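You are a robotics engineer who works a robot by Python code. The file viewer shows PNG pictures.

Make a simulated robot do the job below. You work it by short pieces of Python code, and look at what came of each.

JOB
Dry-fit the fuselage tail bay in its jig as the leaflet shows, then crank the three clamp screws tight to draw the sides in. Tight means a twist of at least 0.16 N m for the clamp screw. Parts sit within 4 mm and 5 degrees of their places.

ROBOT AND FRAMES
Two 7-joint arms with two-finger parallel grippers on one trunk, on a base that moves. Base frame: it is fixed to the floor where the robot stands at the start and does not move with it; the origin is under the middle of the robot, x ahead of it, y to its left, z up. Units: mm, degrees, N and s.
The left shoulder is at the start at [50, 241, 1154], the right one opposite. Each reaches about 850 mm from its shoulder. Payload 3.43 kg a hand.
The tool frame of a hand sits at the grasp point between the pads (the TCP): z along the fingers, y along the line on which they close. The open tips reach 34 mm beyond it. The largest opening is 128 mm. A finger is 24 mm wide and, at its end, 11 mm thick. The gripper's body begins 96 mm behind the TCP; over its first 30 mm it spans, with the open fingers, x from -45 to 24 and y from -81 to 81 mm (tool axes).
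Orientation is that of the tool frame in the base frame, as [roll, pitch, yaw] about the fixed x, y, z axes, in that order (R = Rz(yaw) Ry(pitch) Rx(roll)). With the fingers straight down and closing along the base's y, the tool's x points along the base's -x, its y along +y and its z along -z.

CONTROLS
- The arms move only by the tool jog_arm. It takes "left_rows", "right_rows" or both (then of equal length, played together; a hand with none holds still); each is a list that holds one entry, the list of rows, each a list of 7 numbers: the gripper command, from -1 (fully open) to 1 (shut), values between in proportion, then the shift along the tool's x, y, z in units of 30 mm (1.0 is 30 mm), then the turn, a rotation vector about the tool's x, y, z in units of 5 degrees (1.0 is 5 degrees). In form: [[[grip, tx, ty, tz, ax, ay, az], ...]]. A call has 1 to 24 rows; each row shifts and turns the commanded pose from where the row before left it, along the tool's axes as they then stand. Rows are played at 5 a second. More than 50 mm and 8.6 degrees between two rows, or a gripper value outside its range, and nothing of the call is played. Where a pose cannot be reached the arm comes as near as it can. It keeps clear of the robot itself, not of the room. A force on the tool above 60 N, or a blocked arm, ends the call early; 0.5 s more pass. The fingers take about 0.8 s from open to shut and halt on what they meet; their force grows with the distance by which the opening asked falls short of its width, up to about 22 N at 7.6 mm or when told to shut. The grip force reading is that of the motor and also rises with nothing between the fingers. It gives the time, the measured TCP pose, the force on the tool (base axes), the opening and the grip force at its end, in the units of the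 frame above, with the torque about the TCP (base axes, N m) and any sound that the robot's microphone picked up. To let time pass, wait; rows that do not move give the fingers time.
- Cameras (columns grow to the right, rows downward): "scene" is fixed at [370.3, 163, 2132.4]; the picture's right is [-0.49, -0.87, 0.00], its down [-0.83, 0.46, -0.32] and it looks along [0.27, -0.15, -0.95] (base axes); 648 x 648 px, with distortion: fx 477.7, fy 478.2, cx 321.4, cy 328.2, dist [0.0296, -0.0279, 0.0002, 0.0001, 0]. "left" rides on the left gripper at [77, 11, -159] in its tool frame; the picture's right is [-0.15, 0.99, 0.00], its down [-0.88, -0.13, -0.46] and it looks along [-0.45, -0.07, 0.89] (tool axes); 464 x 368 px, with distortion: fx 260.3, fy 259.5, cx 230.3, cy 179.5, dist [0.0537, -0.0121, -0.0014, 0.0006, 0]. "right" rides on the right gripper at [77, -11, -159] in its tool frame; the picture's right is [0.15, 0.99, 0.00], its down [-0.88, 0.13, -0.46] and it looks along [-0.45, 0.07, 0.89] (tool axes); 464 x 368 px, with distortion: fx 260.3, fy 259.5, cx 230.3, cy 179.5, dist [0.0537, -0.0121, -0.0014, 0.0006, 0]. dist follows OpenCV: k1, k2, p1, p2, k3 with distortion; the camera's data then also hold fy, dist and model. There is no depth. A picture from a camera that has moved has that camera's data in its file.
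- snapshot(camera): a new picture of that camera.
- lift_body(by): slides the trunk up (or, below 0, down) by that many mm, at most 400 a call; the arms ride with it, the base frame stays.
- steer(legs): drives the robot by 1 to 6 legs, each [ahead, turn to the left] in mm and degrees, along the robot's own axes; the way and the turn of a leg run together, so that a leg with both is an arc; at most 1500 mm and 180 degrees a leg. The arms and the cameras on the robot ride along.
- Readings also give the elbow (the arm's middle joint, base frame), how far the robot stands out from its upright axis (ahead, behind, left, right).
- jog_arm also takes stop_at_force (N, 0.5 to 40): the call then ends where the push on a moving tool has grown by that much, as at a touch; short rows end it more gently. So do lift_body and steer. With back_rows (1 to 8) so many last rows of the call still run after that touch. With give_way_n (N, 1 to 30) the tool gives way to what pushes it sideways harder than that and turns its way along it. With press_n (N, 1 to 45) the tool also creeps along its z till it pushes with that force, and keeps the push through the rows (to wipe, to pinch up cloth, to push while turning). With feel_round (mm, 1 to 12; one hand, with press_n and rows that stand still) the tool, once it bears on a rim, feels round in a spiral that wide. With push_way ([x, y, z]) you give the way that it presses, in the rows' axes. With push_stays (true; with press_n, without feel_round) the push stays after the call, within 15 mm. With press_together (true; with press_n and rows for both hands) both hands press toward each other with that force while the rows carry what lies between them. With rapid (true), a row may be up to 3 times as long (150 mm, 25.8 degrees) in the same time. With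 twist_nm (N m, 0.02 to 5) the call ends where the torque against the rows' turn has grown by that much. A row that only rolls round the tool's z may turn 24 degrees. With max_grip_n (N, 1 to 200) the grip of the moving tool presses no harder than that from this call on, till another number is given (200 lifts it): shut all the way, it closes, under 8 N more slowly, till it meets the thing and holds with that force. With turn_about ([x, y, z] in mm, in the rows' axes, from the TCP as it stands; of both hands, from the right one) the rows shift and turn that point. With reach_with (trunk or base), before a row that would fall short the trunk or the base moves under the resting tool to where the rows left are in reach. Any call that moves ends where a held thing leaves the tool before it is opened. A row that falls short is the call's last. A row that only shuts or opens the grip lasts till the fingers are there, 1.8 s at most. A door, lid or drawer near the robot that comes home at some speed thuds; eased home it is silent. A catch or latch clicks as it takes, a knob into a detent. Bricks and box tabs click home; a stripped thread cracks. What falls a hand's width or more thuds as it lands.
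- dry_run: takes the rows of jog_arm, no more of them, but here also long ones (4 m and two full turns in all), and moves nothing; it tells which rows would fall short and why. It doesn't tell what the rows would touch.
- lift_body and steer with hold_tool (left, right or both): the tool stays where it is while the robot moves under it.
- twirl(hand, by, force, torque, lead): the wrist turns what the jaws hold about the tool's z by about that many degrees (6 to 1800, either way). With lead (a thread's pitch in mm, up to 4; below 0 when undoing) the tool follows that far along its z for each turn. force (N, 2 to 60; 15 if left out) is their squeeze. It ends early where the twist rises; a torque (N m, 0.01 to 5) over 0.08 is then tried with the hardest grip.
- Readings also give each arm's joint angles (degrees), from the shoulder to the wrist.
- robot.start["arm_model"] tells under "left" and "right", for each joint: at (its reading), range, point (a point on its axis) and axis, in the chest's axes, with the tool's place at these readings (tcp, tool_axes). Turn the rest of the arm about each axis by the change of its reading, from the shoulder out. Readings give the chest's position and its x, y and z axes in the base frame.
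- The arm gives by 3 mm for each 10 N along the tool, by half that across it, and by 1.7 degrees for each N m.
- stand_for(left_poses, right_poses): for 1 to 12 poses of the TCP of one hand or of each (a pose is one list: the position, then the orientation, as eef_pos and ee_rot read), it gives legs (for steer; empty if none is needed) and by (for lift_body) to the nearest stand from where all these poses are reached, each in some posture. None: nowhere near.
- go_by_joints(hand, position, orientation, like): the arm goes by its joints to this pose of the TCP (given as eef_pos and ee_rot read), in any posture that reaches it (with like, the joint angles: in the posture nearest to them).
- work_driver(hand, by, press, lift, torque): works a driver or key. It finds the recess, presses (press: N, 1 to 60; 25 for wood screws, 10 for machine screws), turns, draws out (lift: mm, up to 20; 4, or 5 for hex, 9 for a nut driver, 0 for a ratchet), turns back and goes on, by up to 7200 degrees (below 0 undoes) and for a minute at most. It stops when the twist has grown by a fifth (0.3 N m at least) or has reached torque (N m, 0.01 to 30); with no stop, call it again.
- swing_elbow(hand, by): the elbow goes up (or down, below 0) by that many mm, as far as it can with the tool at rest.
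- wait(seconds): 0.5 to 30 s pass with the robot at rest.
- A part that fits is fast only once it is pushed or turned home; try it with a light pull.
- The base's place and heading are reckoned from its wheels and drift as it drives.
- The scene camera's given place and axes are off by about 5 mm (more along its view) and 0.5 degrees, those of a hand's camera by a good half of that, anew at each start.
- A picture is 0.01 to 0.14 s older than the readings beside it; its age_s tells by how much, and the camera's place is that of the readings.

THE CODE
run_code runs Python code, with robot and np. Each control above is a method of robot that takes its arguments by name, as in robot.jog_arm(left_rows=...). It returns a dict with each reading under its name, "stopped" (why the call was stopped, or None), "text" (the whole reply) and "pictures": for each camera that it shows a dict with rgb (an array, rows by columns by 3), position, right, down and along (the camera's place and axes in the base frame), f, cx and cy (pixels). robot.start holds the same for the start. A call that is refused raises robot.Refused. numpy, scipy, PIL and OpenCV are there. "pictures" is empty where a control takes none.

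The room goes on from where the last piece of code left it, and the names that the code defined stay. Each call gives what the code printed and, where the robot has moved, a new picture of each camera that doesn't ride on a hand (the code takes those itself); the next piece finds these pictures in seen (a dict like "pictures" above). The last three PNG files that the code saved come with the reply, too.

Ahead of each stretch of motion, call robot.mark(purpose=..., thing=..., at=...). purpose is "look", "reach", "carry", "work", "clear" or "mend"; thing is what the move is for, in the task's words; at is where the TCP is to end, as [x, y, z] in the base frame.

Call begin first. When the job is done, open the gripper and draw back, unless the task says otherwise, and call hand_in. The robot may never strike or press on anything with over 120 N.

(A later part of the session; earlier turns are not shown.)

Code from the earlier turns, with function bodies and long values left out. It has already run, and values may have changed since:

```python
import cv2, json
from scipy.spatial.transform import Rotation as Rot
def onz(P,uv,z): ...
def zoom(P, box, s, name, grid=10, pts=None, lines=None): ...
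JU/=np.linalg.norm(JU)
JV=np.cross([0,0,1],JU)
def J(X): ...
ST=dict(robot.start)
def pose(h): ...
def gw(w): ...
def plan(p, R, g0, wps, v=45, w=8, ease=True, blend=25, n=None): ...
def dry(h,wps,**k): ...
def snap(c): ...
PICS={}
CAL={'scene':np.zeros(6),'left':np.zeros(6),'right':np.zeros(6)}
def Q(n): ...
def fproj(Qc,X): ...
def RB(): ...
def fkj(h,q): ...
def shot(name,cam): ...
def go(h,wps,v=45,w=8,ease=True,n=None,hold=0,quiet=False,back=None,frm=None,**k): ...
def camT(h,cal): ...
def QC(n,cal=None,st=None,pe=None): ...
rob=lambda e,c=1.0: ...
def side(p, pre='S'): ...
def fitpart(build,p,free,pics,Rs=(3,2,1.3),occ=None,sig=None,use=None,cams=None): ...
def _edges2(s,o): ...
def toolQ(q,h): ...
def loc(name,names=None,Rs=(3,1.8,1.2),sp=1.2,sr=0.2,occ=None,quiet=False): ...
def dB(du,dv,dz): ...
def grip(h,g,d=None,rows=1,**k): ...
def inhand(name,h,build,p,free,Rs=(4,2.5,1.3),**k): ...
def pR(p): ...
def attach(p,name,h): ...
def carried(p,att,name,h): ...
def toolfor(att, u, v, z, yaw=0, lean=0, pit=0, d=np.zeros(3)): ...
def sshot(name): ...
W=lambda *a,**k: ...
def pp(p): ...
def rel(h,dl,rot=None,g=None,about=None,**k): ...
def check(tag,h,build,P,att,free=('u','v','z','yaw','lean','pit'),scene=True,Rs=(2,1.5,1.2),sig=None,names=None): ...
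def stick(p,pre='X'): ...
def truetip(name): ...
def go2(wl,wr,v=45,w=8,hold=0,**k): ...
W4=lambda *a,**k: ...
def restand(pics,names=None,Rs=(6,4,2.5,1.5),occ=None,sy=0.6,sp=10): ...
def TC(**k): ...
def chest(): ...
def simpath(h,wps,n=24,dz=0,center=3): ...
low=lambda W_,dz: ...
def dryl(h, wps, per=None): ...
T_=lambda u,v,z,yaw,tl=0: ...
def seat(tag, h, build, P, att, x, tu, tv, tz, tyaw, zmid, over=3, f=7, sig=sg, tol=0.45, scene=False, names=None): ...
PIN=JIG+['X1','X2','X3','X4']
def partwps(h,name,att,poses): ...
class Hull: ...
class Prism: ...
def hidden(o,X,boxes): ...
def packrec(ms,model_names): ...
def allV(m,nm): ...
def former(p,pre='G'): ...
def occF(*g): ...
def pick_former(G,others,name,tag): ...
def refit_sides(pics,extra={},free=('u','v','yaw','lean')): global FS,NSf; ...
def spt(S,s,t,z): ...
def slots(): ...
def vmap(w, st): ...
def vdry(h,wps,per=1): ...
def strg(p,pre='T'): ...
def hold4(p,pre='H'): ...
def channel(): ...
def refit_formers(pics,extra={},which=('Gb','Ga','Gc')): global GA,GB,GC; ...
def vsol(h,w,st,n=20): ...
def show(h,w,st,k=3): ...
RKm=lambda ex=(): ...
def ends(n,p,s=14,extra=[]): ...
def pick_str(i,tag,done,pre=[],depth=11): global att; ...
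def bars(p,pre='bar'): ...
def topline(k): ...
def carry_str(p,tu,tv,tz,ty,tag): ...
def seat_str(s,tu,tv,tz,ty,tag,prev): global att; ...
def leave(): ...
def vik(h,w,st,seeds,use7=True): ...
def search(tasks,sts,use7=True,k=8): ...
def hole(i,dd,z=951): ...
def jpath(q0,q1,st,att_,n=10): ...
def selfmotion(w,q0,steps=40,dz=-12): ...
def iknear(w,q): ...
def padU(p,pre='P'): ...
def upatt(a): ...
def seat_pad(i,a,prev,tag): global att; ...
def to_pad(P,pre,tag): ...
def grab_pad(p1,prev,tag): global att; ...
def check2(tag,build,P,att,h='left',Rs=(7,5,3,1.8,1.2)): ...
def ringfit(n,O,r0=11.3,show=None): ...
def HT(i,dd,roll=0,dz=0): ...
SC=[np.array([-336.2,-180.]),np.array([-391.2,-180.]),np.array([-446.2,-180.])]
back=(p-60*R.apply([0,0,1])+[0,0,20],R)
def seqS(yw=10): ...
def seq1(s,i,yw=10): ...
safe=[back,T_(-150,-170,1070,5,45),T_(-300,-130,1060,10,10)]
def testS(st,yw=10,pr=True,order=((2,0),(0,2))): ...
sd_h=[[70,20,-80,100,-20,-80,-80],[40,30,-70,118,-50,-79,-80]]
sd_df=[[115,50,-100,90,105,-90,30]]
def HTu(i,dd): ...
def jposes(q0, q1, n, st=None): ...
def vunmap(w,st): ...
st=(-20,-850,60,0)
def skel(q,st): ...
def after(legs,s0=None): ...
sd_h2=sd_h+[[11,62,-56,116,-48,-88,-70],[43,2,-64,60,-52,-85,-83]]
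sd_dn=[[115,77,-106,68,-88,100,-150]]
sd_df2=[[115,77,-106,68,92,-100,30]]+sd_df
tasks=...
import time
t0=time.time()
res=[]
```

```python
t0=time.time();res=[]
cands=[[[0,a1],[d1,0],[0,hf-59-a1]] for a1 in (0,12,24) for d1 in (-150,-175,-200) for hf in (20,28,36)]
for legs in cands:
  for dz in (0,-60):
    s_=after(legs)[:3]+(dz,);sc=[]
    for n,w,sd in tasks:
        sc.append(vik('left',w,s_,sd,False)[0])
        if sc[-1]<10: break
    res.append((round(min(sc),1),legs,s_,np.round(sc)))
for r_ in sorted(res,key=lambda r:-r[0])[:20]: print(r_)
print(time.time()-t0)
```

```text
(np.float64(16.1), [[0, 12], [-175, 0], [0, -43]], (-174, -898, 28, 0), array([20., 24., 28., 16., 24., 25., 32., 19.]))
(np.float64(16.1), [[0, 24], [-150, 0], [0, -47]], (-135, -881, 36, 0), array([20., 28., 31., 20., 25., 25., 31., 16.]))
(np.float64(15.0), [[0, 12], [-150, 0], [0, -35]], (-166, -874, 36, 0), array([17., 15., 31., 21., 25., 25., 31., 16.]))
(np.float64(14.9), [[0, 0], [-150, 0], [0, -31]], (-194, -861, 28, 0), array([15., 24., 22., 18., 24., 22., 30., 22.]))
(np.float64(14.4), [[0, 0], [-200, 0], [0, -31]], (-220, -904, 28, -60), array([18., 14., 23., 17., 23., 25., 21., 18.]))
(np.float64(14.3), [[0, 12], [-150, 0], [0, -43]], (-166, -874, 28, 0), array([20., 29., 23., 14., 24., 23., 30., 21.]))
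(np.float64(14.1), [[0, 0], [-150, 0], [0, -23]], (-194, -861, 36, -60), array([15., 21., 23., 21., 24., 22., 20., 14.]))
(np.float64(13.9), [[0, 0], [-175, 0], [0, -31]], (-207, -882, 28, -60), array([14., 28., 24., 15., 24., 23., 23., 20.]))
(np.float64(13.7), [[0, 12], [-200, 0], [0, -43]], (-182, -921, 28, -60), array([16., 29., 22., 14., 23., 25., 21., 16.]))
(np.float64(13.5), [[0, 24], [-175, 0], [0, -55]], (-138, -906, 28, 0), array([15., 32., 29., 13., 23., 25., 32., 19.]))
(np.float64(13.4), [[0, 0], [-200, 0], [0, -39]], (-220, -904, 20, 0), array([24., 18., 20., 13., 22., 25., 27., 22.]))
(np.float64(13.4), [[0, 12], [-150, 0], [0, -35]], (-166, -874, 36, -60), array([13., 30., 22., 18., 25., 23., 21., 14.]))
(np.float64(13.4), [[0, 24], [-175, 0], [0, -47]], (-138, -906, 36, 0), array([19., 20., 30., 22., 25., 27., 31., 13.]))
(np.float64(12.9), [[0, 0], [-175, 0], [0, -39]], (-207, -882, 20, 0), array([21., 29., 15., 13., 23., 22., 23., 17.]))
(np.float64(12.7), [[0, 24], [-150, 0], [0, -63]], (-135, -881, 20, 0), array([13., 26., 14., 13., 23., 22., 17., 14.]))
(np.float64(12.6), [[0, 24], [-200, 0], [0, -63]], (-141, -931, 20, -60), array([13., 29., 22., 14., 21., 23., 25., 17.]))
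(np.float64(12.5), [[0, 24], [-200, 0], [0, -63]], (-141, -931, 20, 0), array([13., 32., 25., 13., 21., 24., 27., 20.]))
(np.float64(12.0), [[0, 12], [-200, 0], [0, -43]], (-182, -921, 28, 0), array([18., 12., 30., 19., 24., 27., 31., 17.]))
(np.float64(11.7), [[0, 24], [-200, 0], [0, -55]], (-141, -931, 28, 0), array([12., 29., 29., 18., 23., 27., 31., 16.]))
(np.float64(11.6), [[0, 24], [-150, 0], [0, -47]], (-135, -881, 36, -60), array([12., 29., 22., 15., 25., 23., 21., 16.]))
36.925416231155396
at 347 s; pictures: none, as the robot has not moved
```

```python
st=after([[-160,0],[0,-31]]);print(st)
QH={}
for i in range(3):
    for dd in (110,60,22):
        s_,q,_=vik('left',HTu(i,dd),st,sd_h2,False);QH[i,dd]=q;print('hole',i,dd,round(s_),q.round(),skel(q,st)['el'])
for yw in (-20,10,40):
    s_,q,_=vik('left',T_(*SC[0],985,yw),st,sd_dn,False);print('p1',yw,round(s_),q.round(),skel(q,st)['el'])
for i in (1,2):
  for yw in (-20,10,40):
    s_,q,_=vik('left',T_(*SC[i],920,yw),st,sd_df2,False);print('pf',i,yw,round(s_),q.round(),skel(q,st)['el'])
qa=vik('left',T_(*SC[0],990,10),st,sd_dn,False)[1]
def show(qs,st):
    for q in qs:
        s=skel(q,st);print(np.round(q),'tip',s['tip'],'screwtip',np.round(s['tip']+60*s['z']),'z',s['z'],'wr',s['wr'],'el',s['el'])
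for i in range(3):
    print('to hole',i);show([qa+(QH[i,110]-qa)*a for a in np.linspace(0,1,9)],st)
```

```text
(-199, -870, 28, 0)
hole 0 110 13 [-27.  32. -11. 123. -68. -92. -88.] [-431. -541.  982.]
hole 0 60 21 [-25.  44. -11. 119. -56. -94. -81.] [-431. -481. 1014.]
hole 0 22 18 [-21.  56. -16. 114. -46. -97. -73.] [-424. -432. 1053.]
hole 1 110 24 [  6.  19. -23.  98. -70. -91. -97.] [-262. -528.  935.]
hole 1 60 24 [ 11.  28. -25.  94. -60. -91. -92.] [-266. -480.  957.]
hole 1 22 24 [ 15.  34. -28.  90. -53. -91. -88.] [-268. -449.  977.]
hole 2 110 22 [ 41.   8. -42.  52. -58. -93. -83.] [ -88. -507. 1005.]
hole 2 60 26 [ 45.  12. -45.  46. -52. -88. -79.] [ -86. -482. 1022.]
hole 2 22 19 [ 49.  13. -47.  39. -49. -84. -76.] [ -79. -470. 1038.]
p1 -20 24 [  82.  116.  -81.   90.  -87.   91. -163.] [-500. -432. 1246.]
p1 10 23 [  83.  115.  -82.   90.  -87.   92. -133.] [-500. -432. 1244.]
p1 40 23 [  83.  115.  -82.   90.  -87.   92. -103.] [-500. -432. 1243.]
pf 1 -20 27 [ 89. 120. -96.  86.  91. -83.   8.] [-515. -451. 1228.]
pf 1 10 27 [ 89. 120. -96.  86.  91. -83.  38.] [-515. -451. 1227.]
pf 1 40 27 [ 89. 120. -96.  86.  91. -83.  68.] [-516. -452. 1226.]
pf 2 -20 24 [ 89. 123. -97.  81.  92. -83.  -1.] [-526. -468. 1227.]
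pf 2 10 24 [ 89. 123. -97.  81.  91. -83.  29.] [-526. -468. 1226.]
pf 2 40 23 [ 90. 124. -97.  81.  91. -83.  59.] [-527. -468. 1225.]
to hole 0
[  82.  115.  -80.   90.  -87.   92. -133.] tip [-336. -180.  990.] screwtip [-336. -180.  930.] z [-0.  0. -1.] wr [-336. -180. 1260.] el [-500. -432. 1246.]
[  68.  105.  -72.   94.  -84.   69. -128.] tip [-167. -140.  985.] screwtip [-153. -129.  928.] z [ 0.24  0.18 -0.95] wr [-232. -189. 1242.] el [-455. -391. 1256.]
[  55.   95.  -63.   98.  -82.   46. -122.] tip [   6. -178.  976.] screwtip [  40. -168.  927.] z [ 0.56  0.16 -0.81] wr [-146. -221. 1195.] el [-410. -359. 1238.]
[  41.   84.  -54.  102.  -80.   23. -116.] tip [ 137. -261.  985.] screwtip [ 187. -259.  951.] z [ 0.83  0.03 -0.56] wr [ -87. -270. 1135.] el [-372. -344. 1198.]
[  27.   74.  -46.  106.  -77.    0. -110.] tip [ 207. -331. 1020.] screwtip [ 266. -332. 1007.] z [ 0.98 -0.01 -0.21] wr [ -57. -329. 1076.] el [-349. -347. 1144.]
[  14.   63.  -37.  110.  -75.  -23. -105.] tip [ 214. -344. 1059.] screwtip [ 273. -334. 1066.] z [0.98 0.17 0.12] wr [ -51. -389. 1028.] el [-345. -370. 1085.]
[  0.  53. -28. 115. -72. -46. -99.] tip [ 154. -301. 1064.] screwtip [ 203. -270. 1080.] z [0.81 0.52 0.27] wr [ -64. -442.  992.] el [-361. -412. 1032.]
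[-14.  42. -19. 119. -70. -69. -93.] tip [  27. -248. 1019.] screwtip [  53. -195. 1030.] z [0.44 0.88 0.19] wr [ -92. -484.  967.] el [-392. -471.  995.]
[-27.  32. -11. 123. -68. -92. -88.] tip [-156. -247.  951.] screwtip [-161. -187.  951.] z [-0.09  1.    0.  ] wr [-133. -516.  951.] el [-431. -541.  982.]
to hole 1
[  82.  115.  -80.   90.  -87.   92. -133.] tip [-336. -180.  990.] screwtip [-336. -180.  930.] z [-0.  0. -1.] wr [-336. -180. 1260.] el [-500. -432. 1246.]
[  73.  103.  -73.   91.  -85.   69. -129.] tip [-157. -123.  996.] screwtip [-140. -111.  940.] z [ 0.28  0.2  -0.94] wr [-233. -179. 1249.] el [-450. -386. 1248.]
[  63.   91.  -66.   92.  -83.   47. -124.] tip [  28. -139. 1011.] screwtip [  65. -126.  966.] z [ 0.62  0.22 -0.75] wr [-140. -198. 1215.] el [-397. -353. 1229.]
[  54.   79.  -59.   93.  -80.   24. -120.] tip [ 175. -200. 1046.] screwtip [ 228. -192. 1019.] z [ 0.88  0.13 -0.45] wr [ -64. -236. 1167.] el [-346. -336. 1191.]
[  44.   67.  -52.   94.  -78.    1. -115.] tip [ 259. -259. 1095.] screwtip [ 318. -253. 1091.] z [ 0.99  0.1  -0.07] wr [  -8. -287. 1115.] el [-304. -338. 1139.]
[  35.   55.  -44.   95.  -76.  -22. -110.] tip [ 278. -276. 1136.] screwtip [ 334. -261. 1152.] z [0.93 0.25 0.27] wr [  27. -344. 1065.] el [-273. -360. 1080.]
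[  25.   43.  -37.   96.  -74.  -45. -106.] tip [ 237. -250. 1133.] screwtip [ 280. -216. 1158.] z [0.72 0.56 0.42] wr [  44. -401. 1021.] el [-257. -401. 1021.]
[  16.   31.  -30.   97.  -72.  -68. -101.] tip [ 145. -217. 1065.] screwtip [ 167. -164. 1083.] z [0.37 0.88 0.3 ] wr [  46. -455.  984.] el [-254. -458.  971.]
[  6.  19. -23.  98. -70. -91. -97.] tip [  14. -232.  951.] screwtip [   9. -172.  951.] z [-0.09  1.    0.  ] wr [  37. -501.  951.] el [-262. -528.  935.]
to hole 2
[  82.  115.  -80.   90.  -87.   92. -133.] tip [-336. -180.  990.] screwtip [-336. -180.  930.] z [-0.  0. -1.] wr [-336. -180. 1260.] el [-500. -432. 1246.]
[  77.  102.  -76.   85.  -83.   69. -127.] tip [-158.  -99. 1005.] screwtip [-139.  -86.  950.] z [ 0.32  0.22 -0.92] wr [-246. -158. 1253.] el [-446. -382. 1242.]
[  72.   89.  -71.   80.  -80.   46. -121.] tip [  22.  -72. 1043.] screwtip [  61.  -53. 1002.] z [ 0.65  0.31 -0.69] wr [-154. -154. 1230.] el [-385. -347. 1225.]
[  67.   75.  -66.   76.  -76.   23. -114.] tip [ 169.  -81. 1097.] screwtip [ 221.  -62. 1075.] z [ 0.87  0.32 -0.36] wr [ -66. -169. 1195.] el [-320. -330. 1196.]
[  62.   62.  -61.   71.  -72.   -0. -108.] tip [ 264. -100. 1146.] screwtip [ 320.  -78. 1145.] z [ 0.93  0.37 -0.01] wr [  14. -201. 1149.] el [-257. -331. 1158.]
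[  57.   48.  -56.   66.  -69.  -24. -102.] tip [ 303. -110. 1167.] screwtip [ 352.  -79. 1183.] z [0.81 0.52 0.26] wr [  83. -250. 1098.] el [-200. -351. 1116.]
[ 51.  35. -51.  62. -65. -47. -96.] tip [ 294. -116. 1138.] screwtip [ 329.  -72. 1159.] z [0.58 0.74 0.35] wr [ 139. -316. 1045.] el [-152. -388. 1073.]
[ 46.  21. -46.  57. -62. -70. -89.] tip [ 251. -142. 1057.] screwtip [ 267.  -86. 1071.] z [0.26 0.94 0.23] wr [ 180. -395.  994.] el [-114. -442. 1034.]
[ 41.   8. -42.  52. -58. -93. -83.] tip [ 184. -218.  951.] screwtip [ 179. -158.  951.] z [-0.09  1.    0.  ] wr [ 207. -487.  951.] el [ -88. -507. 1005.]
at 347 s; pictures: none, as the robot has not moved
```

```python
hov=T_(*SC[0],1015,90,0)
path=[back,T_(-110,-180,1065,20,55),T_(-270,-180,1055,60,15),hov]
p,R=pose('left');print(len(plan(p,R,0,path)))
print(dry('left',path+[T_(*SC[0],920,90)],n=24))
simpath('left',path+[T_(*SC[0],920,90)])
for pp_,RR,g in plan(p,R,0,path):
    f=lambda x:J(pp_+RR.apply(x)).round()
    print('tipL',f([0,-30,34]),'tipR',f([0,30,34]),'cam',f([95,11,-150]),'body',f([0,81,-96]),f([0,-81,-96]))
```

```text
19
every row is in reach
2 [ 103.    2. -140.  108. -137.  114.  -26.] 0.0 elbow [-135. -303. 1282.]
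5 [ 117.   16. -131.  122. -120.  105.  -30.] 0.0 elbow [-213. -291. 1351.]
8 [ 126.   32. -126.  126. -105.   99.  -37.] 0.0 elbow [-308. -291. 1376.]
11 [ 129.   49. -125.  123.  -97.   98.  -42.] 0.0 elbow [-397. -299. 1355.]
14 [ 131.   65. -122.  116.  -89.  100.  -48.] 0.0 elbow [-469. -321. 1316.]
17 [ 129.   77. -119.  112.  -86.  101.  -46.] 0.0 elbow [-516. -349. 1273.]
20 [ 125.   89. -115.  108.  -86.   99.  -40.] 0.0 elbow [-550. -385. 1233.]
23 [ 112.   90. -119.  109.  -92.   83.  -40.] 0.0 elbow [-551. -387. 1225.]
tipL [  30. -102. 1006.] tipR [ -30. -107. 1006.] cam [   6. -288.  909.] body [ -69. -241. 1005.] [  92. -226. 1005.]
tipL [  31. -139. 1019.] tipR [ -29. -145. 1019.] cam [   8. -326.  924.] body [ -67. -279. 1019.] [  94. -264. 1019.]
tipL [   7. -144. 1029.] tipR [ -52. -153. 1028.] cam [  -3. -343.  957.] body [ -84. -288. 1043.] [  77. -264. 1046.]
tipL [ -16. -150. 1038.] tipR [ -75. -162. 1037.] cam [ -15. -356.  991.] body [-100. -296. 1068.] [  59. -263. 1071.]
tipL [ -39. -156. 1047.] tipR [ -97. -171. 1046.] cam [ -27. -366. 1026.] body [-117. -301. 1093.] [  40. -261. 1096.]
tipL [ -62. -163. 1057.] tipR [-119. -181. 1056.] cam [ -39. -373. 1062.] body [-134. -305. 1118.] [  20. -257. 1120.]
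tipL [ -85. -169. 1065.] tipR [-141. -191. 1065.] cam [ -51. -376. 1095.] body [-152. -307. 1140.] [  -0. -250. 1141.]
tipL [-109. -166. 1064.] tipR [-163. -193. 1062.] cam [ -59. -366. 1112.] body [-168. -304. 1145.] [ -23. -233. 1151.]
tipL [-134. -164. 1062.] tipR [-185. -195. 1059.] cam [ -69. -353. 1129.] body [-185. -300. 1151.] [ -48. -215. 1159.]
tipL [-158. -161. 1061.] tipR [-205. -197. 1057.] cam [ -81. -339. 1145.] body [-203. -295. 1157.] [ -74. -198. 1167.]
tipL [-182. -159. 1060.] tipR [-226. -200. 1056.] cam [ -95. -322. 1162.] body [-221. -290. 1163.] [-102. -180. 1172.]
tipL [-205. -157. 1058.] tipR [-245. -202. 1055.] cam [-112. -303. 1178.] body [-239. -283. 1168.] [-132. -162. 1177.]
tipL [-229. -156. 1057.] tipR [-264. -204. 1055.] cam [-131. -283. 1193.] body [-259. -276. 1174.] [-164. -145. 1179.]
tipL [-252. -154. 1055.] tipR [-283. -206. 1055.] cam [-152. -262. 1207.] body [-279. -268. 1180.] [-196. -129. 1181.]
tipL [-272. -153. 1047.] tipR [-296. -208. 1046.] cam [-169. -245. 1207.] body [-292. -267. 1173.] [-227. -119. 1175.]
tipL [-290. -152. 1038.] tipR [-308. -209. 1037.] cam [-187. -229. 1205.] body [-305. -266. 1165.] [-258. -111. 1167.]
tipL [-309. -151. 1029.] tipR [-320. -210. 1028.] cam [-208. -213. 1203.] body [-318. -264. 1156.] [-289. -105. 1159.]
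tipL [-328. -150. 1019.] tipR [-331. -210. 1019.] cam [-230. -198. 1200.] body [-330. -262. 1148.] [-322. -100. 1150.]
tipL [-336. -150. 1015.] tipR [-336. -210. 1015.] cam [-241. -191. 1199.] body [-336. -261. 1145.] [-336.  -99. 1145.]
at 347 s; pictures: scene
```

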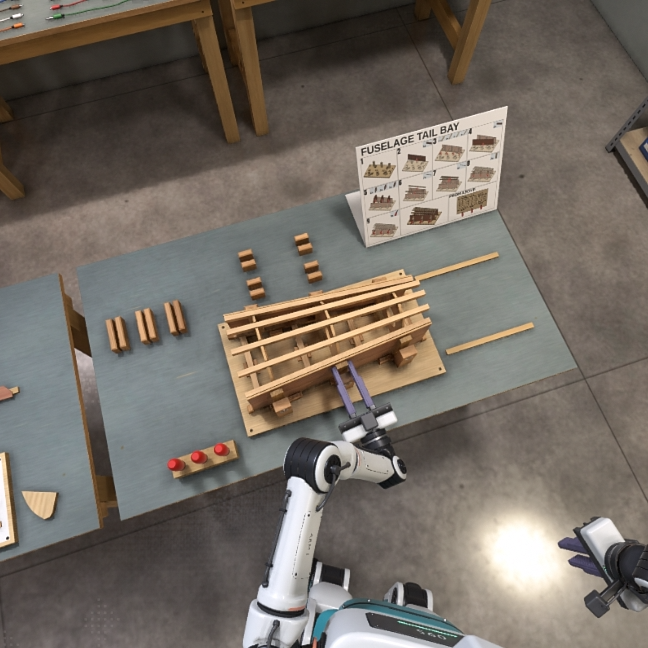

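```python
robot.mark(purpose='clear',thing='middle pad',at=[float(x) for x in back[0]])
grip('left',gw(44))
robot.mark(purpose='reach',thing='first clamp screw',at=[float(x) for x in T_(*SC[0],920,90)[0]])
r=go('left',path)
print(ST['left_joint angles'])
shot('l117','left');sshot('s117') if False else None
from PIL import Image
Image.fromarray(PICS['l117'][0]['rgb']).resize((928,736),Image.BICUBIC).save('a.png')
```

```text
t=347.7 stopped=None
 left J=[   0.68 -115.5   998.  ] rot=[-0.7, 89.4, -4.9] F=[0.5, -0.1, -0.4] T=[0.01, 0.0, -0.02] w=43.9 gf=0.0 q=[95.9, 2.5, -146.4, 93.5, -148.3, 107.4, -29.9] tip [ -2.44 -81.64 998.36]
t=351.8 stopped=None
 left J=[-335.1  -180.45 1049.5 ] rot=[179.9, -0.2, -99.6] F=[0.1, 1.0, -0.2] T=[0.0, -0.02, 0.01] w=43.9 gf=0.0 q=[124.0, 89.2, -113.4, 108.3, -86.0, 99.9, -40.0] 
  tip [-334.34 -179.4  1014.34] err [ 1.66  0.64 -0.66] rot [-0.32  0.13 -0.15] settle [ 0.57  1.09 -1.16] cmd-meas before [ 0.07 -0.07  0.27]
   ["left joints allow a turn about the tool's z of: [130.0, -210.0]"]
[124.0, 89.2, -113.4, 108.3, -86.0, 99.9, -40.0]
at 352 s; pictures: scene, a.png
```

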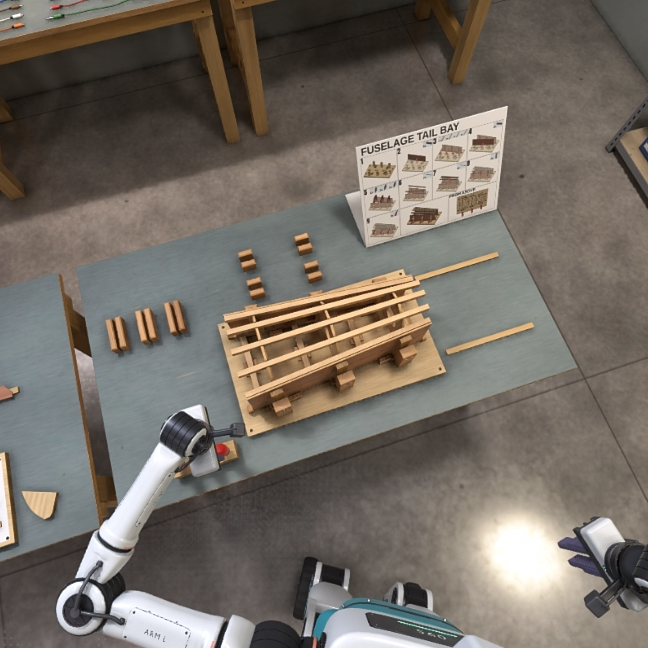

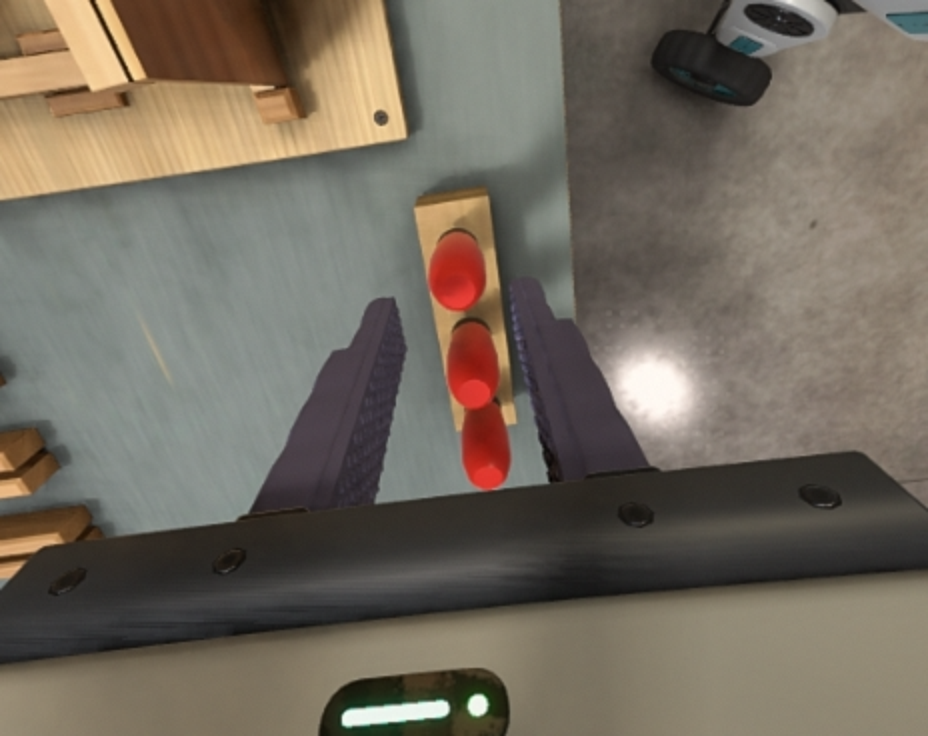

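```python
d=loc('l117',names=PIN+['Np','TN'],Rs=(5,3,1.8,1.2),sp=2.5)
q=QC('l117')
def circ(q,c,r,ax=np.array([0,0,1.]),n=48):
    a=np.cross(ax,[1,0.1,0.2]);a/=np.linalg.norm(a);b=np.cross(ax,a);t=np.linspace(0,2*np.pi,n,endpoint=False)
    return fproj(q,c+r*(np.outer(np.cos(t),a)+np.outer(np.sin(t),b)))
box=(195,85,275,255);s=6
im=zoom(q,box,s,'tmp.jpg');im0=im.copy()
for c in SC:
    for z,r_ in((980,8.5),(945,14),(894,8)):
        for p_ in (circ(q,np.r_[c,z],r_)-box[:2])*s: cv2.circle(im,(int(round(p_[0])),int(round(p_[1]))),1,(0,255,255),-1)
Image.fromarray(np.hstack([im0,im])).save('a.png')
```

```text
l117 n 200 med 0.19 true tip [-334.55 -180.09 1013.55] true-reckoned [-0.21 -0.69 -0.79] rot [-0.04 -0.05 -0.09]
at 352 s; pictures: a.png
```

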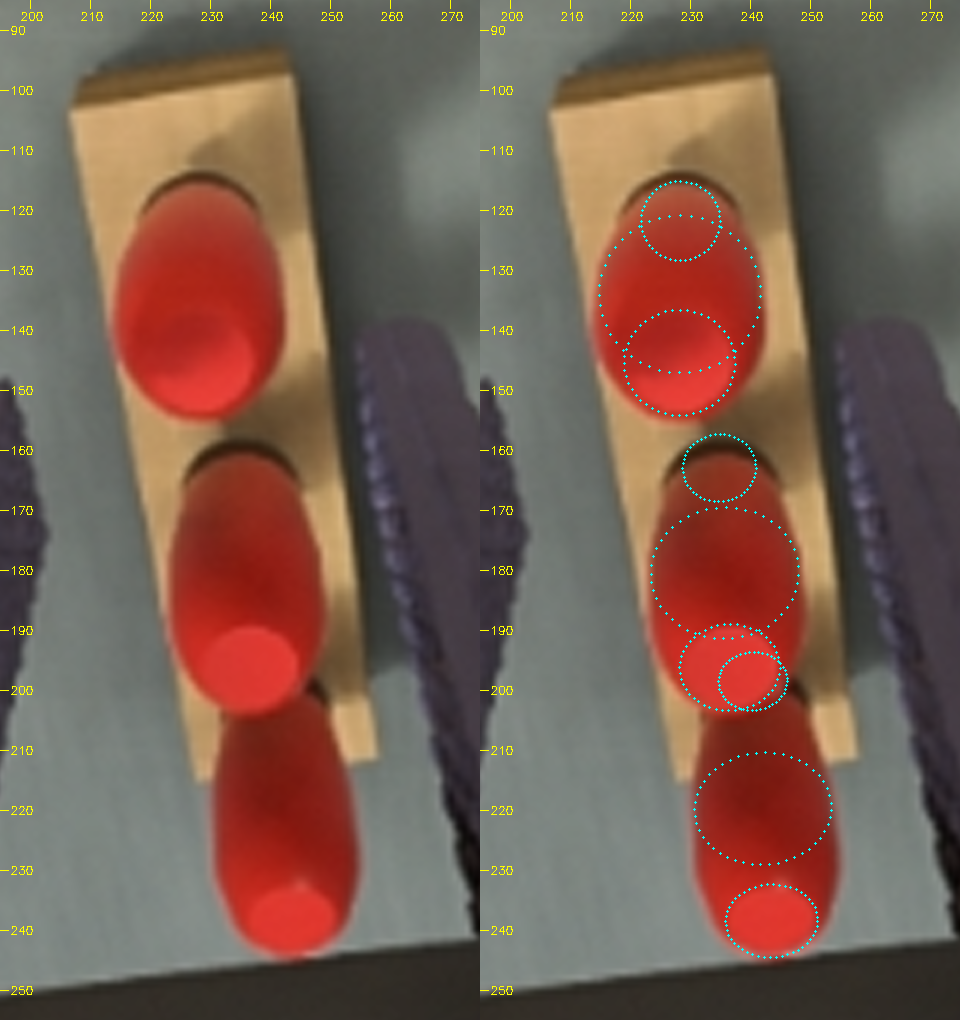

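```python
r=rel('left',[(-1.5,0,-60),(-1.5,0,-92.5)],v=35)
shot('l118','left');d=loc('l118',names=PIN+['Np','TN'],Rs=(5,3,1.8,1.2),sp=2.5)
q=QC('l118')
box=(170,100,300,260);s=5
im=zoom(q,box,s,'tmp.jpg');im0=im.copy()
for c in SC[:2]:
    for z,r_ in((980,8.5),(955,14.2),(894,12)):
        for p_ in (circ(q,np.r_[c,z],r_)-box[:2])*s: cv2.circle(im,(int(round(p_[0])),int(round(p_[1]))),1,(0,255,255),-1)
Image.fromarray(np.hstack([im0,im])).save('a.png')
```

```text
t=353.0 stopped=None
 left J=[-337.31 -180.01  956.8 ] rot=[180.0, -0.1, -99.7] F=[-0.2, -0.3, 0.9] T=[-0.02, 0.02, 0.0] w=43.9 gf=0.1 q=[113.0, 90.3, -119.0, 108.9, -92.0, 84.4, -40.7] 
  tip [-339.92 -181.18  922.46] err [-3.93 -1.75  0.62] rot [ 0.25 -0.01 -0.11] settle [-2.66 -1.11 -0.34] cmd-meas before [-1.66 -0.64  0.66]
   ["left joints allow a turn about the tool's z of: [130.0, -210.0]"]
l118 n 117 med 0.17 true tip [-337.44 -180.04  922.16] true-reckoned [ 2.48  1.14 -0.31] rot [ 0.04  0.01 -0.03]
at 353 s; pictures: scene, a.png
```

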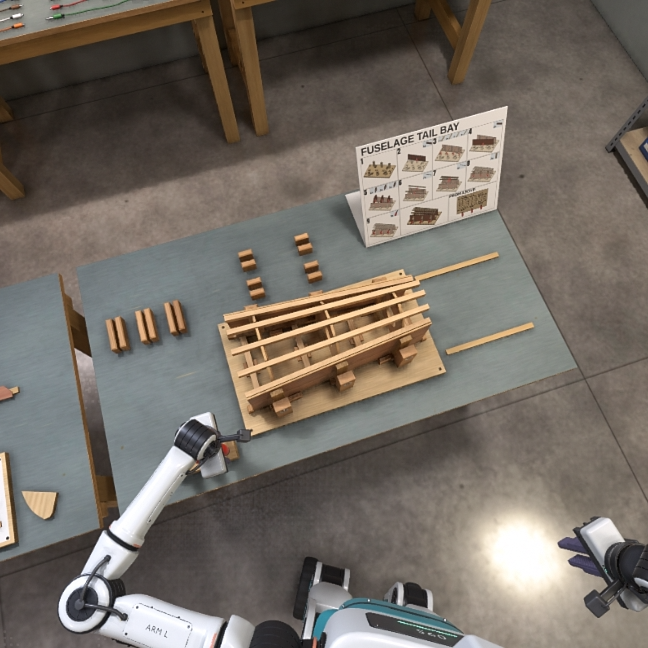

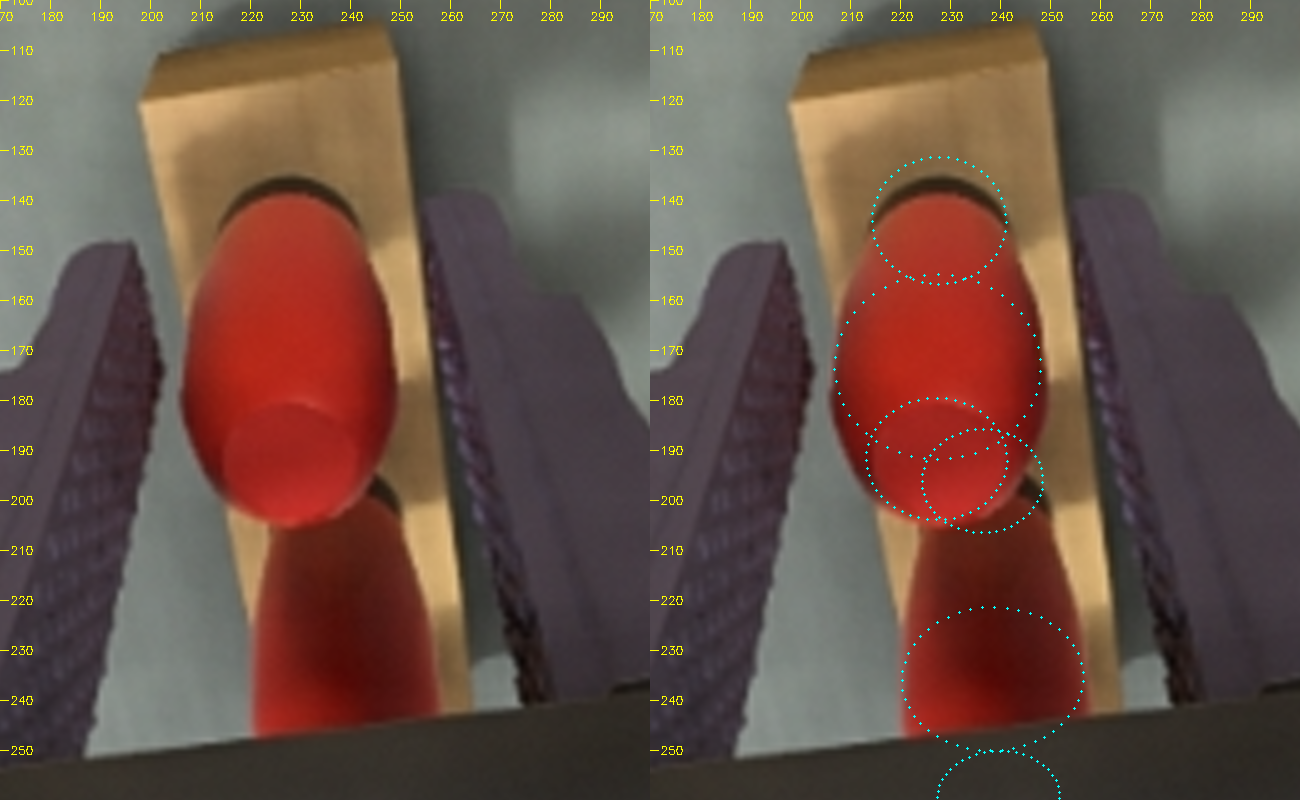

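```python
r=grip('left',1.0,rows=2,max_grip_n=200)
shot('l119','left');d=loc('l119',names=PIN+['Np','TN'],Rs=(5,3,1.8,1.2),sp=2.5)
q=QC('l119')
im=zoom(q,box,s,'tmp.jpg');im0=im.copy()
for c in SC[:1]:
    for z,r_ in((980,8.5),(955,14.2),(905,11)):
        for p_ in (circ(q,np.r_[c,z],r_)-box[:2])*s: cv2.circle(im,(int(round(p_[0])),int(round(p_[1]))),1,(0,255,255),-1)
Image.fromarray(np.hstack([im0,im])).save('a.png')
```

```text
t=354.1 stopped=None
 left J=[-338.52 -178.79  956.3 ] rot=[-179.9, -0.2, -99.7] F=[0.4, -0.6, 0.0] T=[0.0, -0.01, 0.01] w=28.2 gf=22.4 q=[113.0, 90.3, -119.0, 108.8, -92.0, 84.3, -40.8] tip [-338.41 -178.73  922.3 ]
l119 n 116 med 0.17 true tip [-337.31 -179.02  921.77] true-reckoned [0.57 0.42 0.7 ] rot [0.04 0.08 0.03]
at 354 s; pictures: scene, a.png
```

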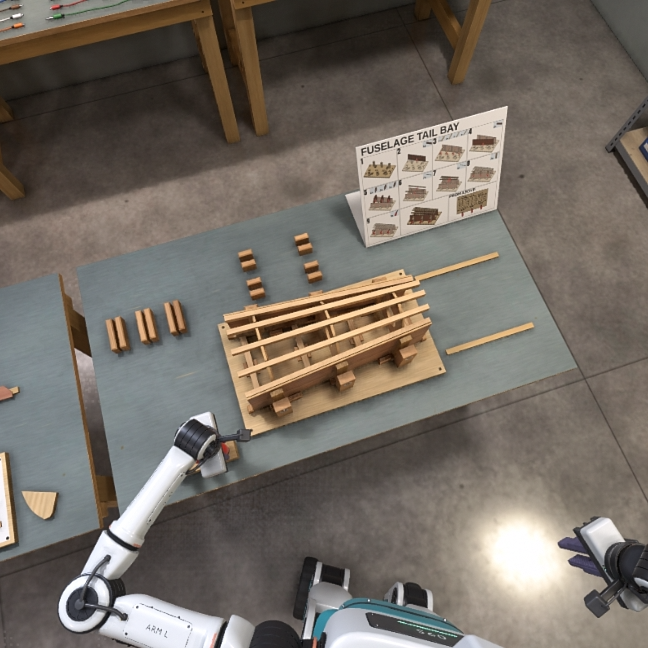

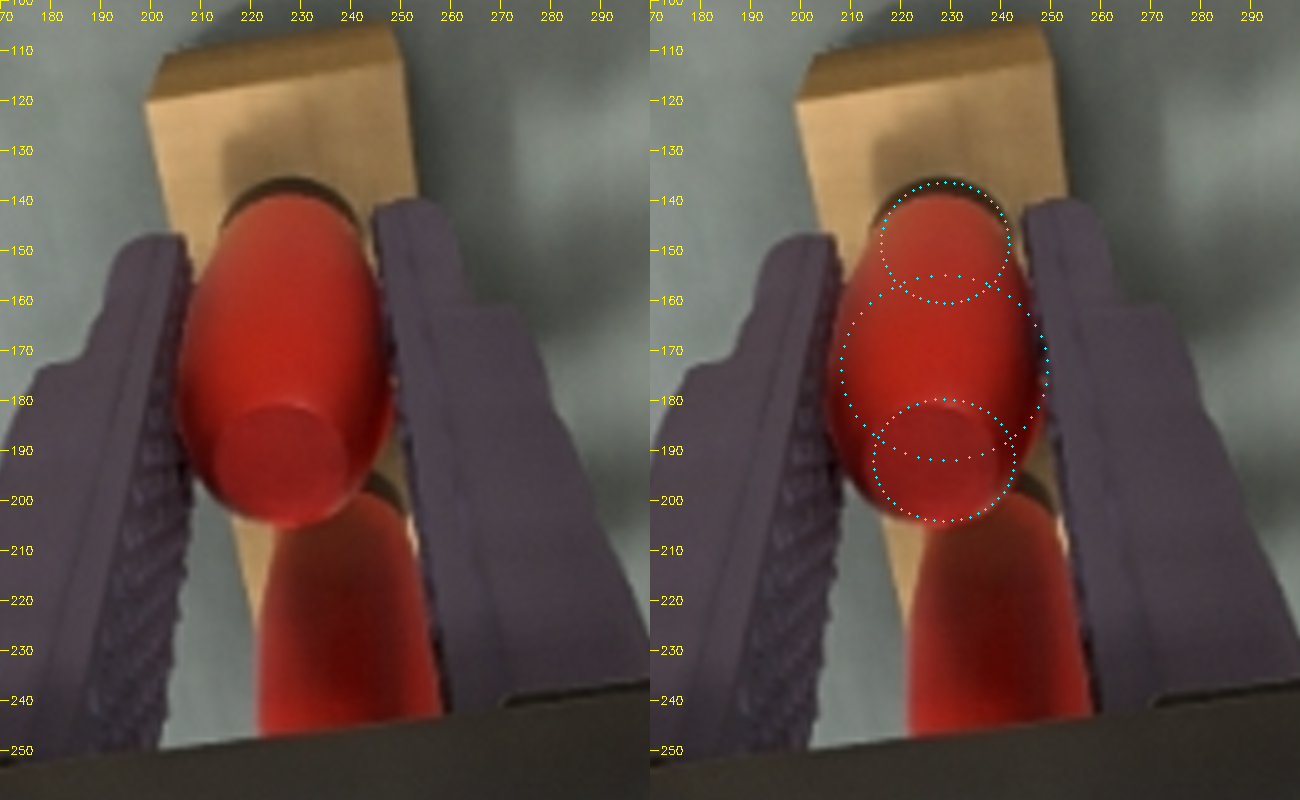

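```python
robot.mark(purpose='carry',thing='first clamp screw',at=[float(x) for x in HTu(0,60)[0]])
r=rel('left',[(0.3,-0.6,12),(0.3,-0.6,80)],v=25)
shot('l120','left');d=loc('l120',names=PIN+['Np','TN'],Rs=(5,3,1.8,1.2),sp=2.5)
q=QC('l120');box=(170,80,300,260)
im=zoom(q,box,5,'a.png')
qs=sshot('s120');zoom(qs,(170,400,280,500),8,'b.png');
Pr=snap('right');Image.fromarray(Pr['rgb']).resize((928,736),Image.BICUBIC).save('c.png')
```

```text
t=355.5 stopped=None
 left J=[-338.43 -181.21 1037.5 ] rot=[180.0, -0.2, -99.7] F=[0.0, 0.1, -0.7] T=[0.0, 0.0, 0.01] w=28.2 gf=21.5 q=[118.0, 90.2, -109.3, 108.9, -87.1, 98.3, -40.5] 
  tip [-338.36 -180.83 1002.82] err [-0.75 -0.72  1.75] rot [0.08 0.11 0.1 ] settle [-0.01  0.43 -0.68] cmd-meas before [1.95 0.1  0.77]
   ["left joints allow a turn about the tool's z of: [130.0, -210.0]"]
l120 n 200 med 0.27 true tip [-337.85 -181.04 1000.98] true-reckoned [ 0.51 -0.2  -1.84] rot [-0.04 -0.13 -0.04]
at 356 s; pictures: scene, a.png, b.png, c.png
```

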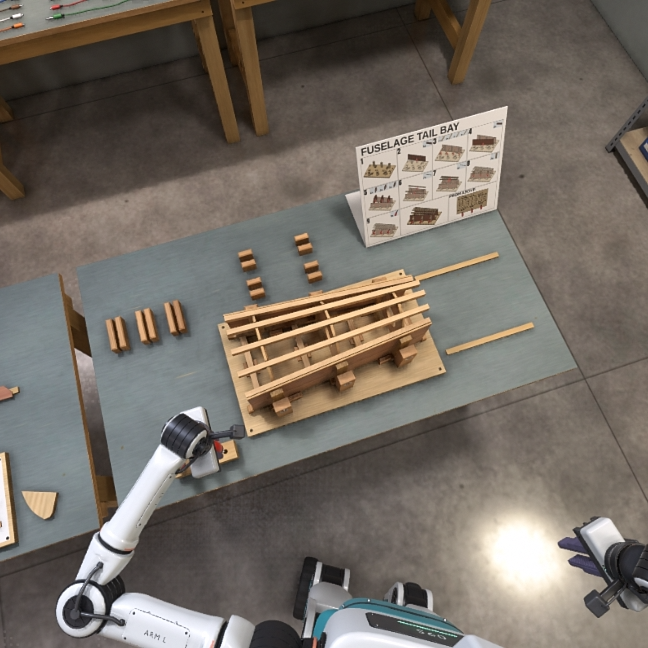

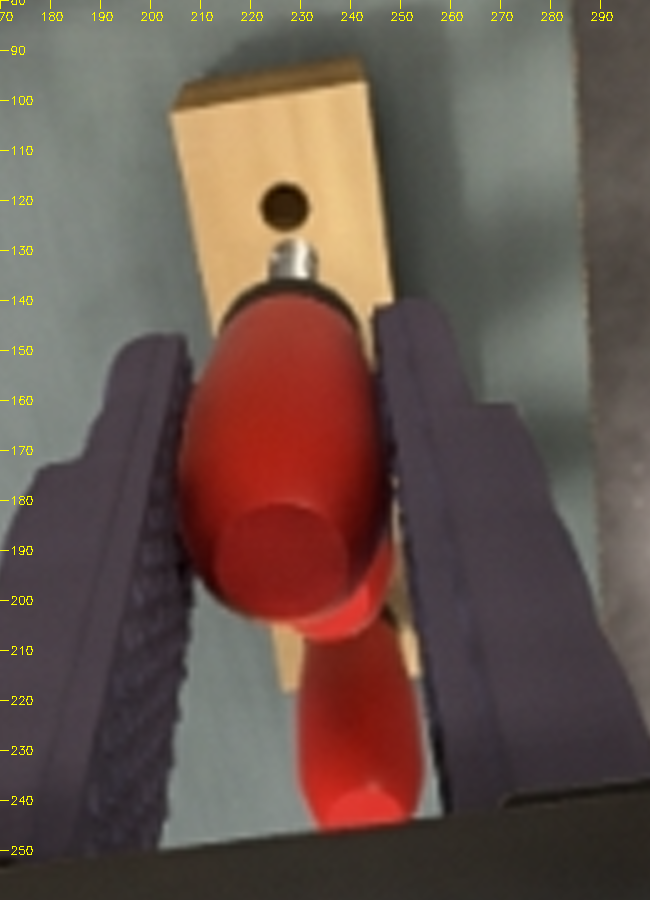

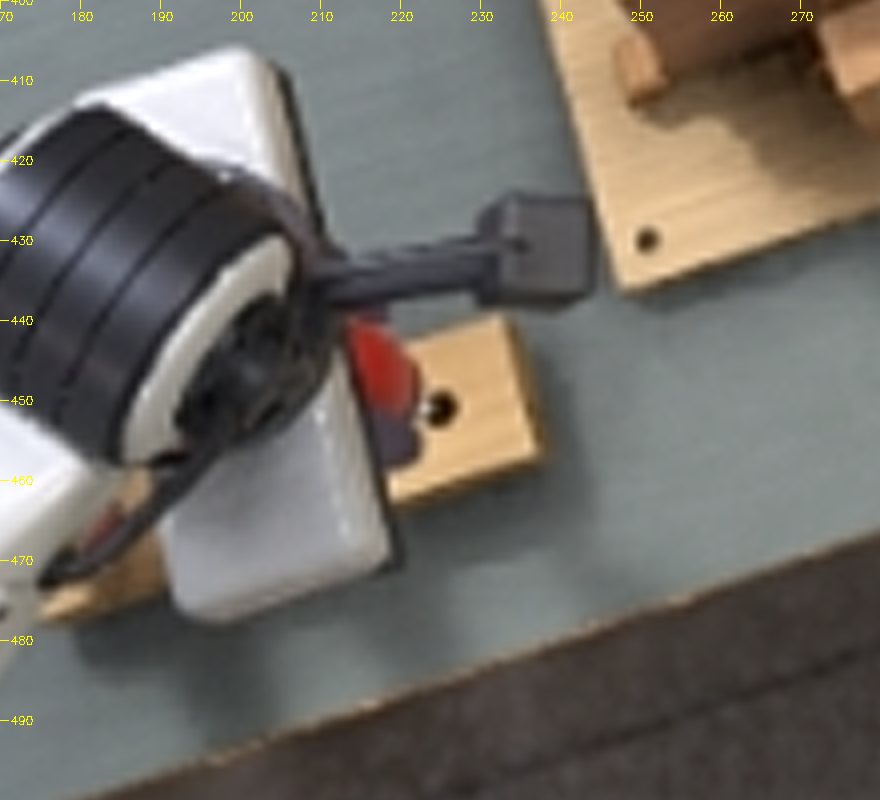

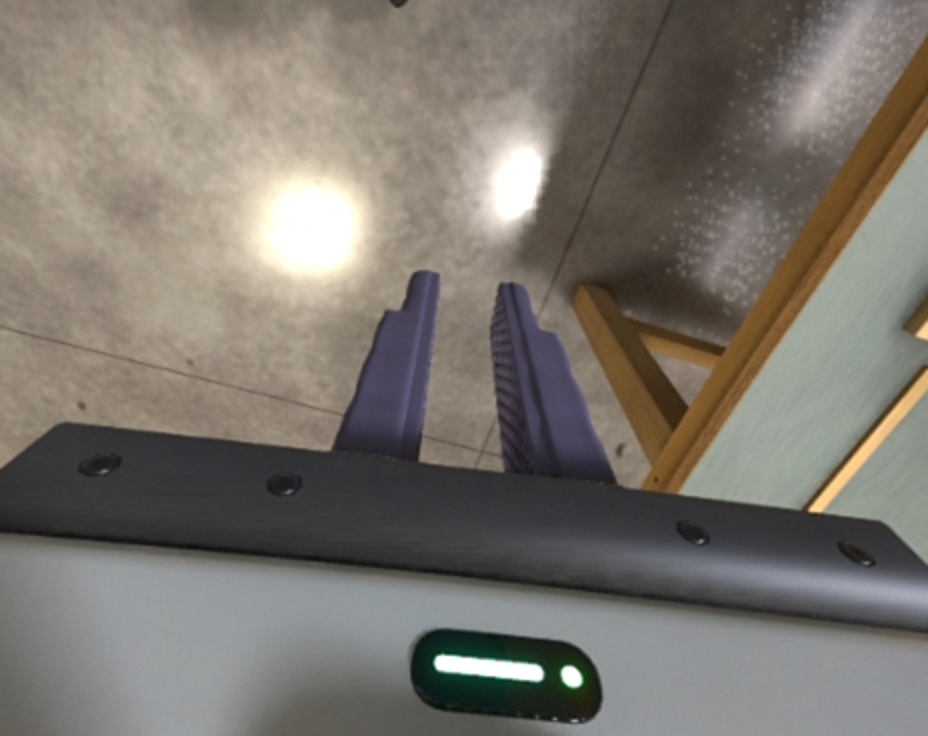

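```python
def camTool(P):  # picture dict expressed in the tool frame
    c=camT('left',CAL['left']);q=dict(P);q.update({k:c[k] for k in('position','right','down','along')});return q
qt=camTool(Q('l120'))
top=onz(qt,(226.4,192.4),-24.2);print('top',top)
for L in (105,110,115,120):
    print(L,'tip edge',onz(qt,(228.6,127.6),-24.2+L))
print('collar edge',[onz(qt,(227.8,135.4),z) for z in (45,50,55)])
zoom(qt,(205,115,250,150),20,'a.png',grid=5)
st=after([[-160,0],[0,-31]]);q0=np.array(ST['left_joint angles'])
show([q0+(QH[0,110]-q0)*a for a in np.linspace(0,1,9)],st)
```

```text
top [  1.33  -0.49 -24.2 ]
105 tip edge [10.99  2.13 80.8 ]
110 tip edge [ 9.58  1.91 85.8 ]
115 tip edge [ 8.17  1.68 90.8 ]
120 tip edge [ 6.76  1.46 95.8 ]
collar edge [array([14.79,  2.11, 45.  ]), array([13.22,  1.85, 50.  ]), array([11.66,  1.58, 55.  ])]
[ 118.   90. -109.  109.  -87.   98.  -40.] tip [-102. -285. 1003.] screwtip [-102. -285.  943.] z [-0. -0. -1.] wr [-102. -285. 1273.] el [-392. -351. 1229.]
[100.  83. -97. 111. -85.  75. -46.] tip [  26. -330.  990.] screwtip [  44. -333.  933.] z [ 0.3  -0.05 -0.95] wr [ -56. -316. 1247.] el [-356. -337. 1234.]
[ 82.  76. -85. 112. -82.  51. -52.] tip [ 139. -417.  994.] screwtip [ 174. -431.  947.] z [ 0.58 -0.24 -0.78] wr [ -18. -354. 1205.] el [-317. -328. 1215.]
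[ 64.  68. -72. 114. -80.  27. -58.] tip [ 217. -507. 1032.] screwtip [ 264. -532. 1004.] z [ 0.79 -0.41 -0.46] wr [   4. -396. 1156.] el [-288. -328. 1173.]
[ 45.  61. -60. 116. -77.   3. -64.] tip [ 257. -543. 1092.] screwtip [ 312. -567. 1088.] z [ 0.92 -0.4  -0.06] wr [   9. -436. 1107.] el [-276. -343. 1118.]
[ 27.  54. -48. 118. -75. -20. -70.] tip [ 257. -494. 1136.] screwtip [ 315. -499. 1152.] z [ 0.96 -0.09  0.27] wr [  -2. -469. 1062.] el [-287. -373. 1059.]
[  9.  46. -35. 119. -73. -44. -76.] tip [ 198. -383. 1118.] screwtip [ 248. -359. 1140.] z [0.84 0.4  0.36] wr [ -29. -493. 1021.] el [-320. -418. 1010.]
[ -9.  39. -23. 121. -70. -68. -82.] tip [  59. -277. 1038.] screwtip [  88. -226. 1050.] z [0.48 0.85 0.2 ] wr [ -72. -507.  984.] el [-371. -476.  982.]
[-27.  32. -11. 123. -68. -92. -88.] tip [-156. -247.  951.] screwtip [-161. -187.  951.] z [-0.09  1.   -0.  ] wr [-133. -516.  951.] el [-431. -541.  982.]
at 356 s; pictures: a.png
```

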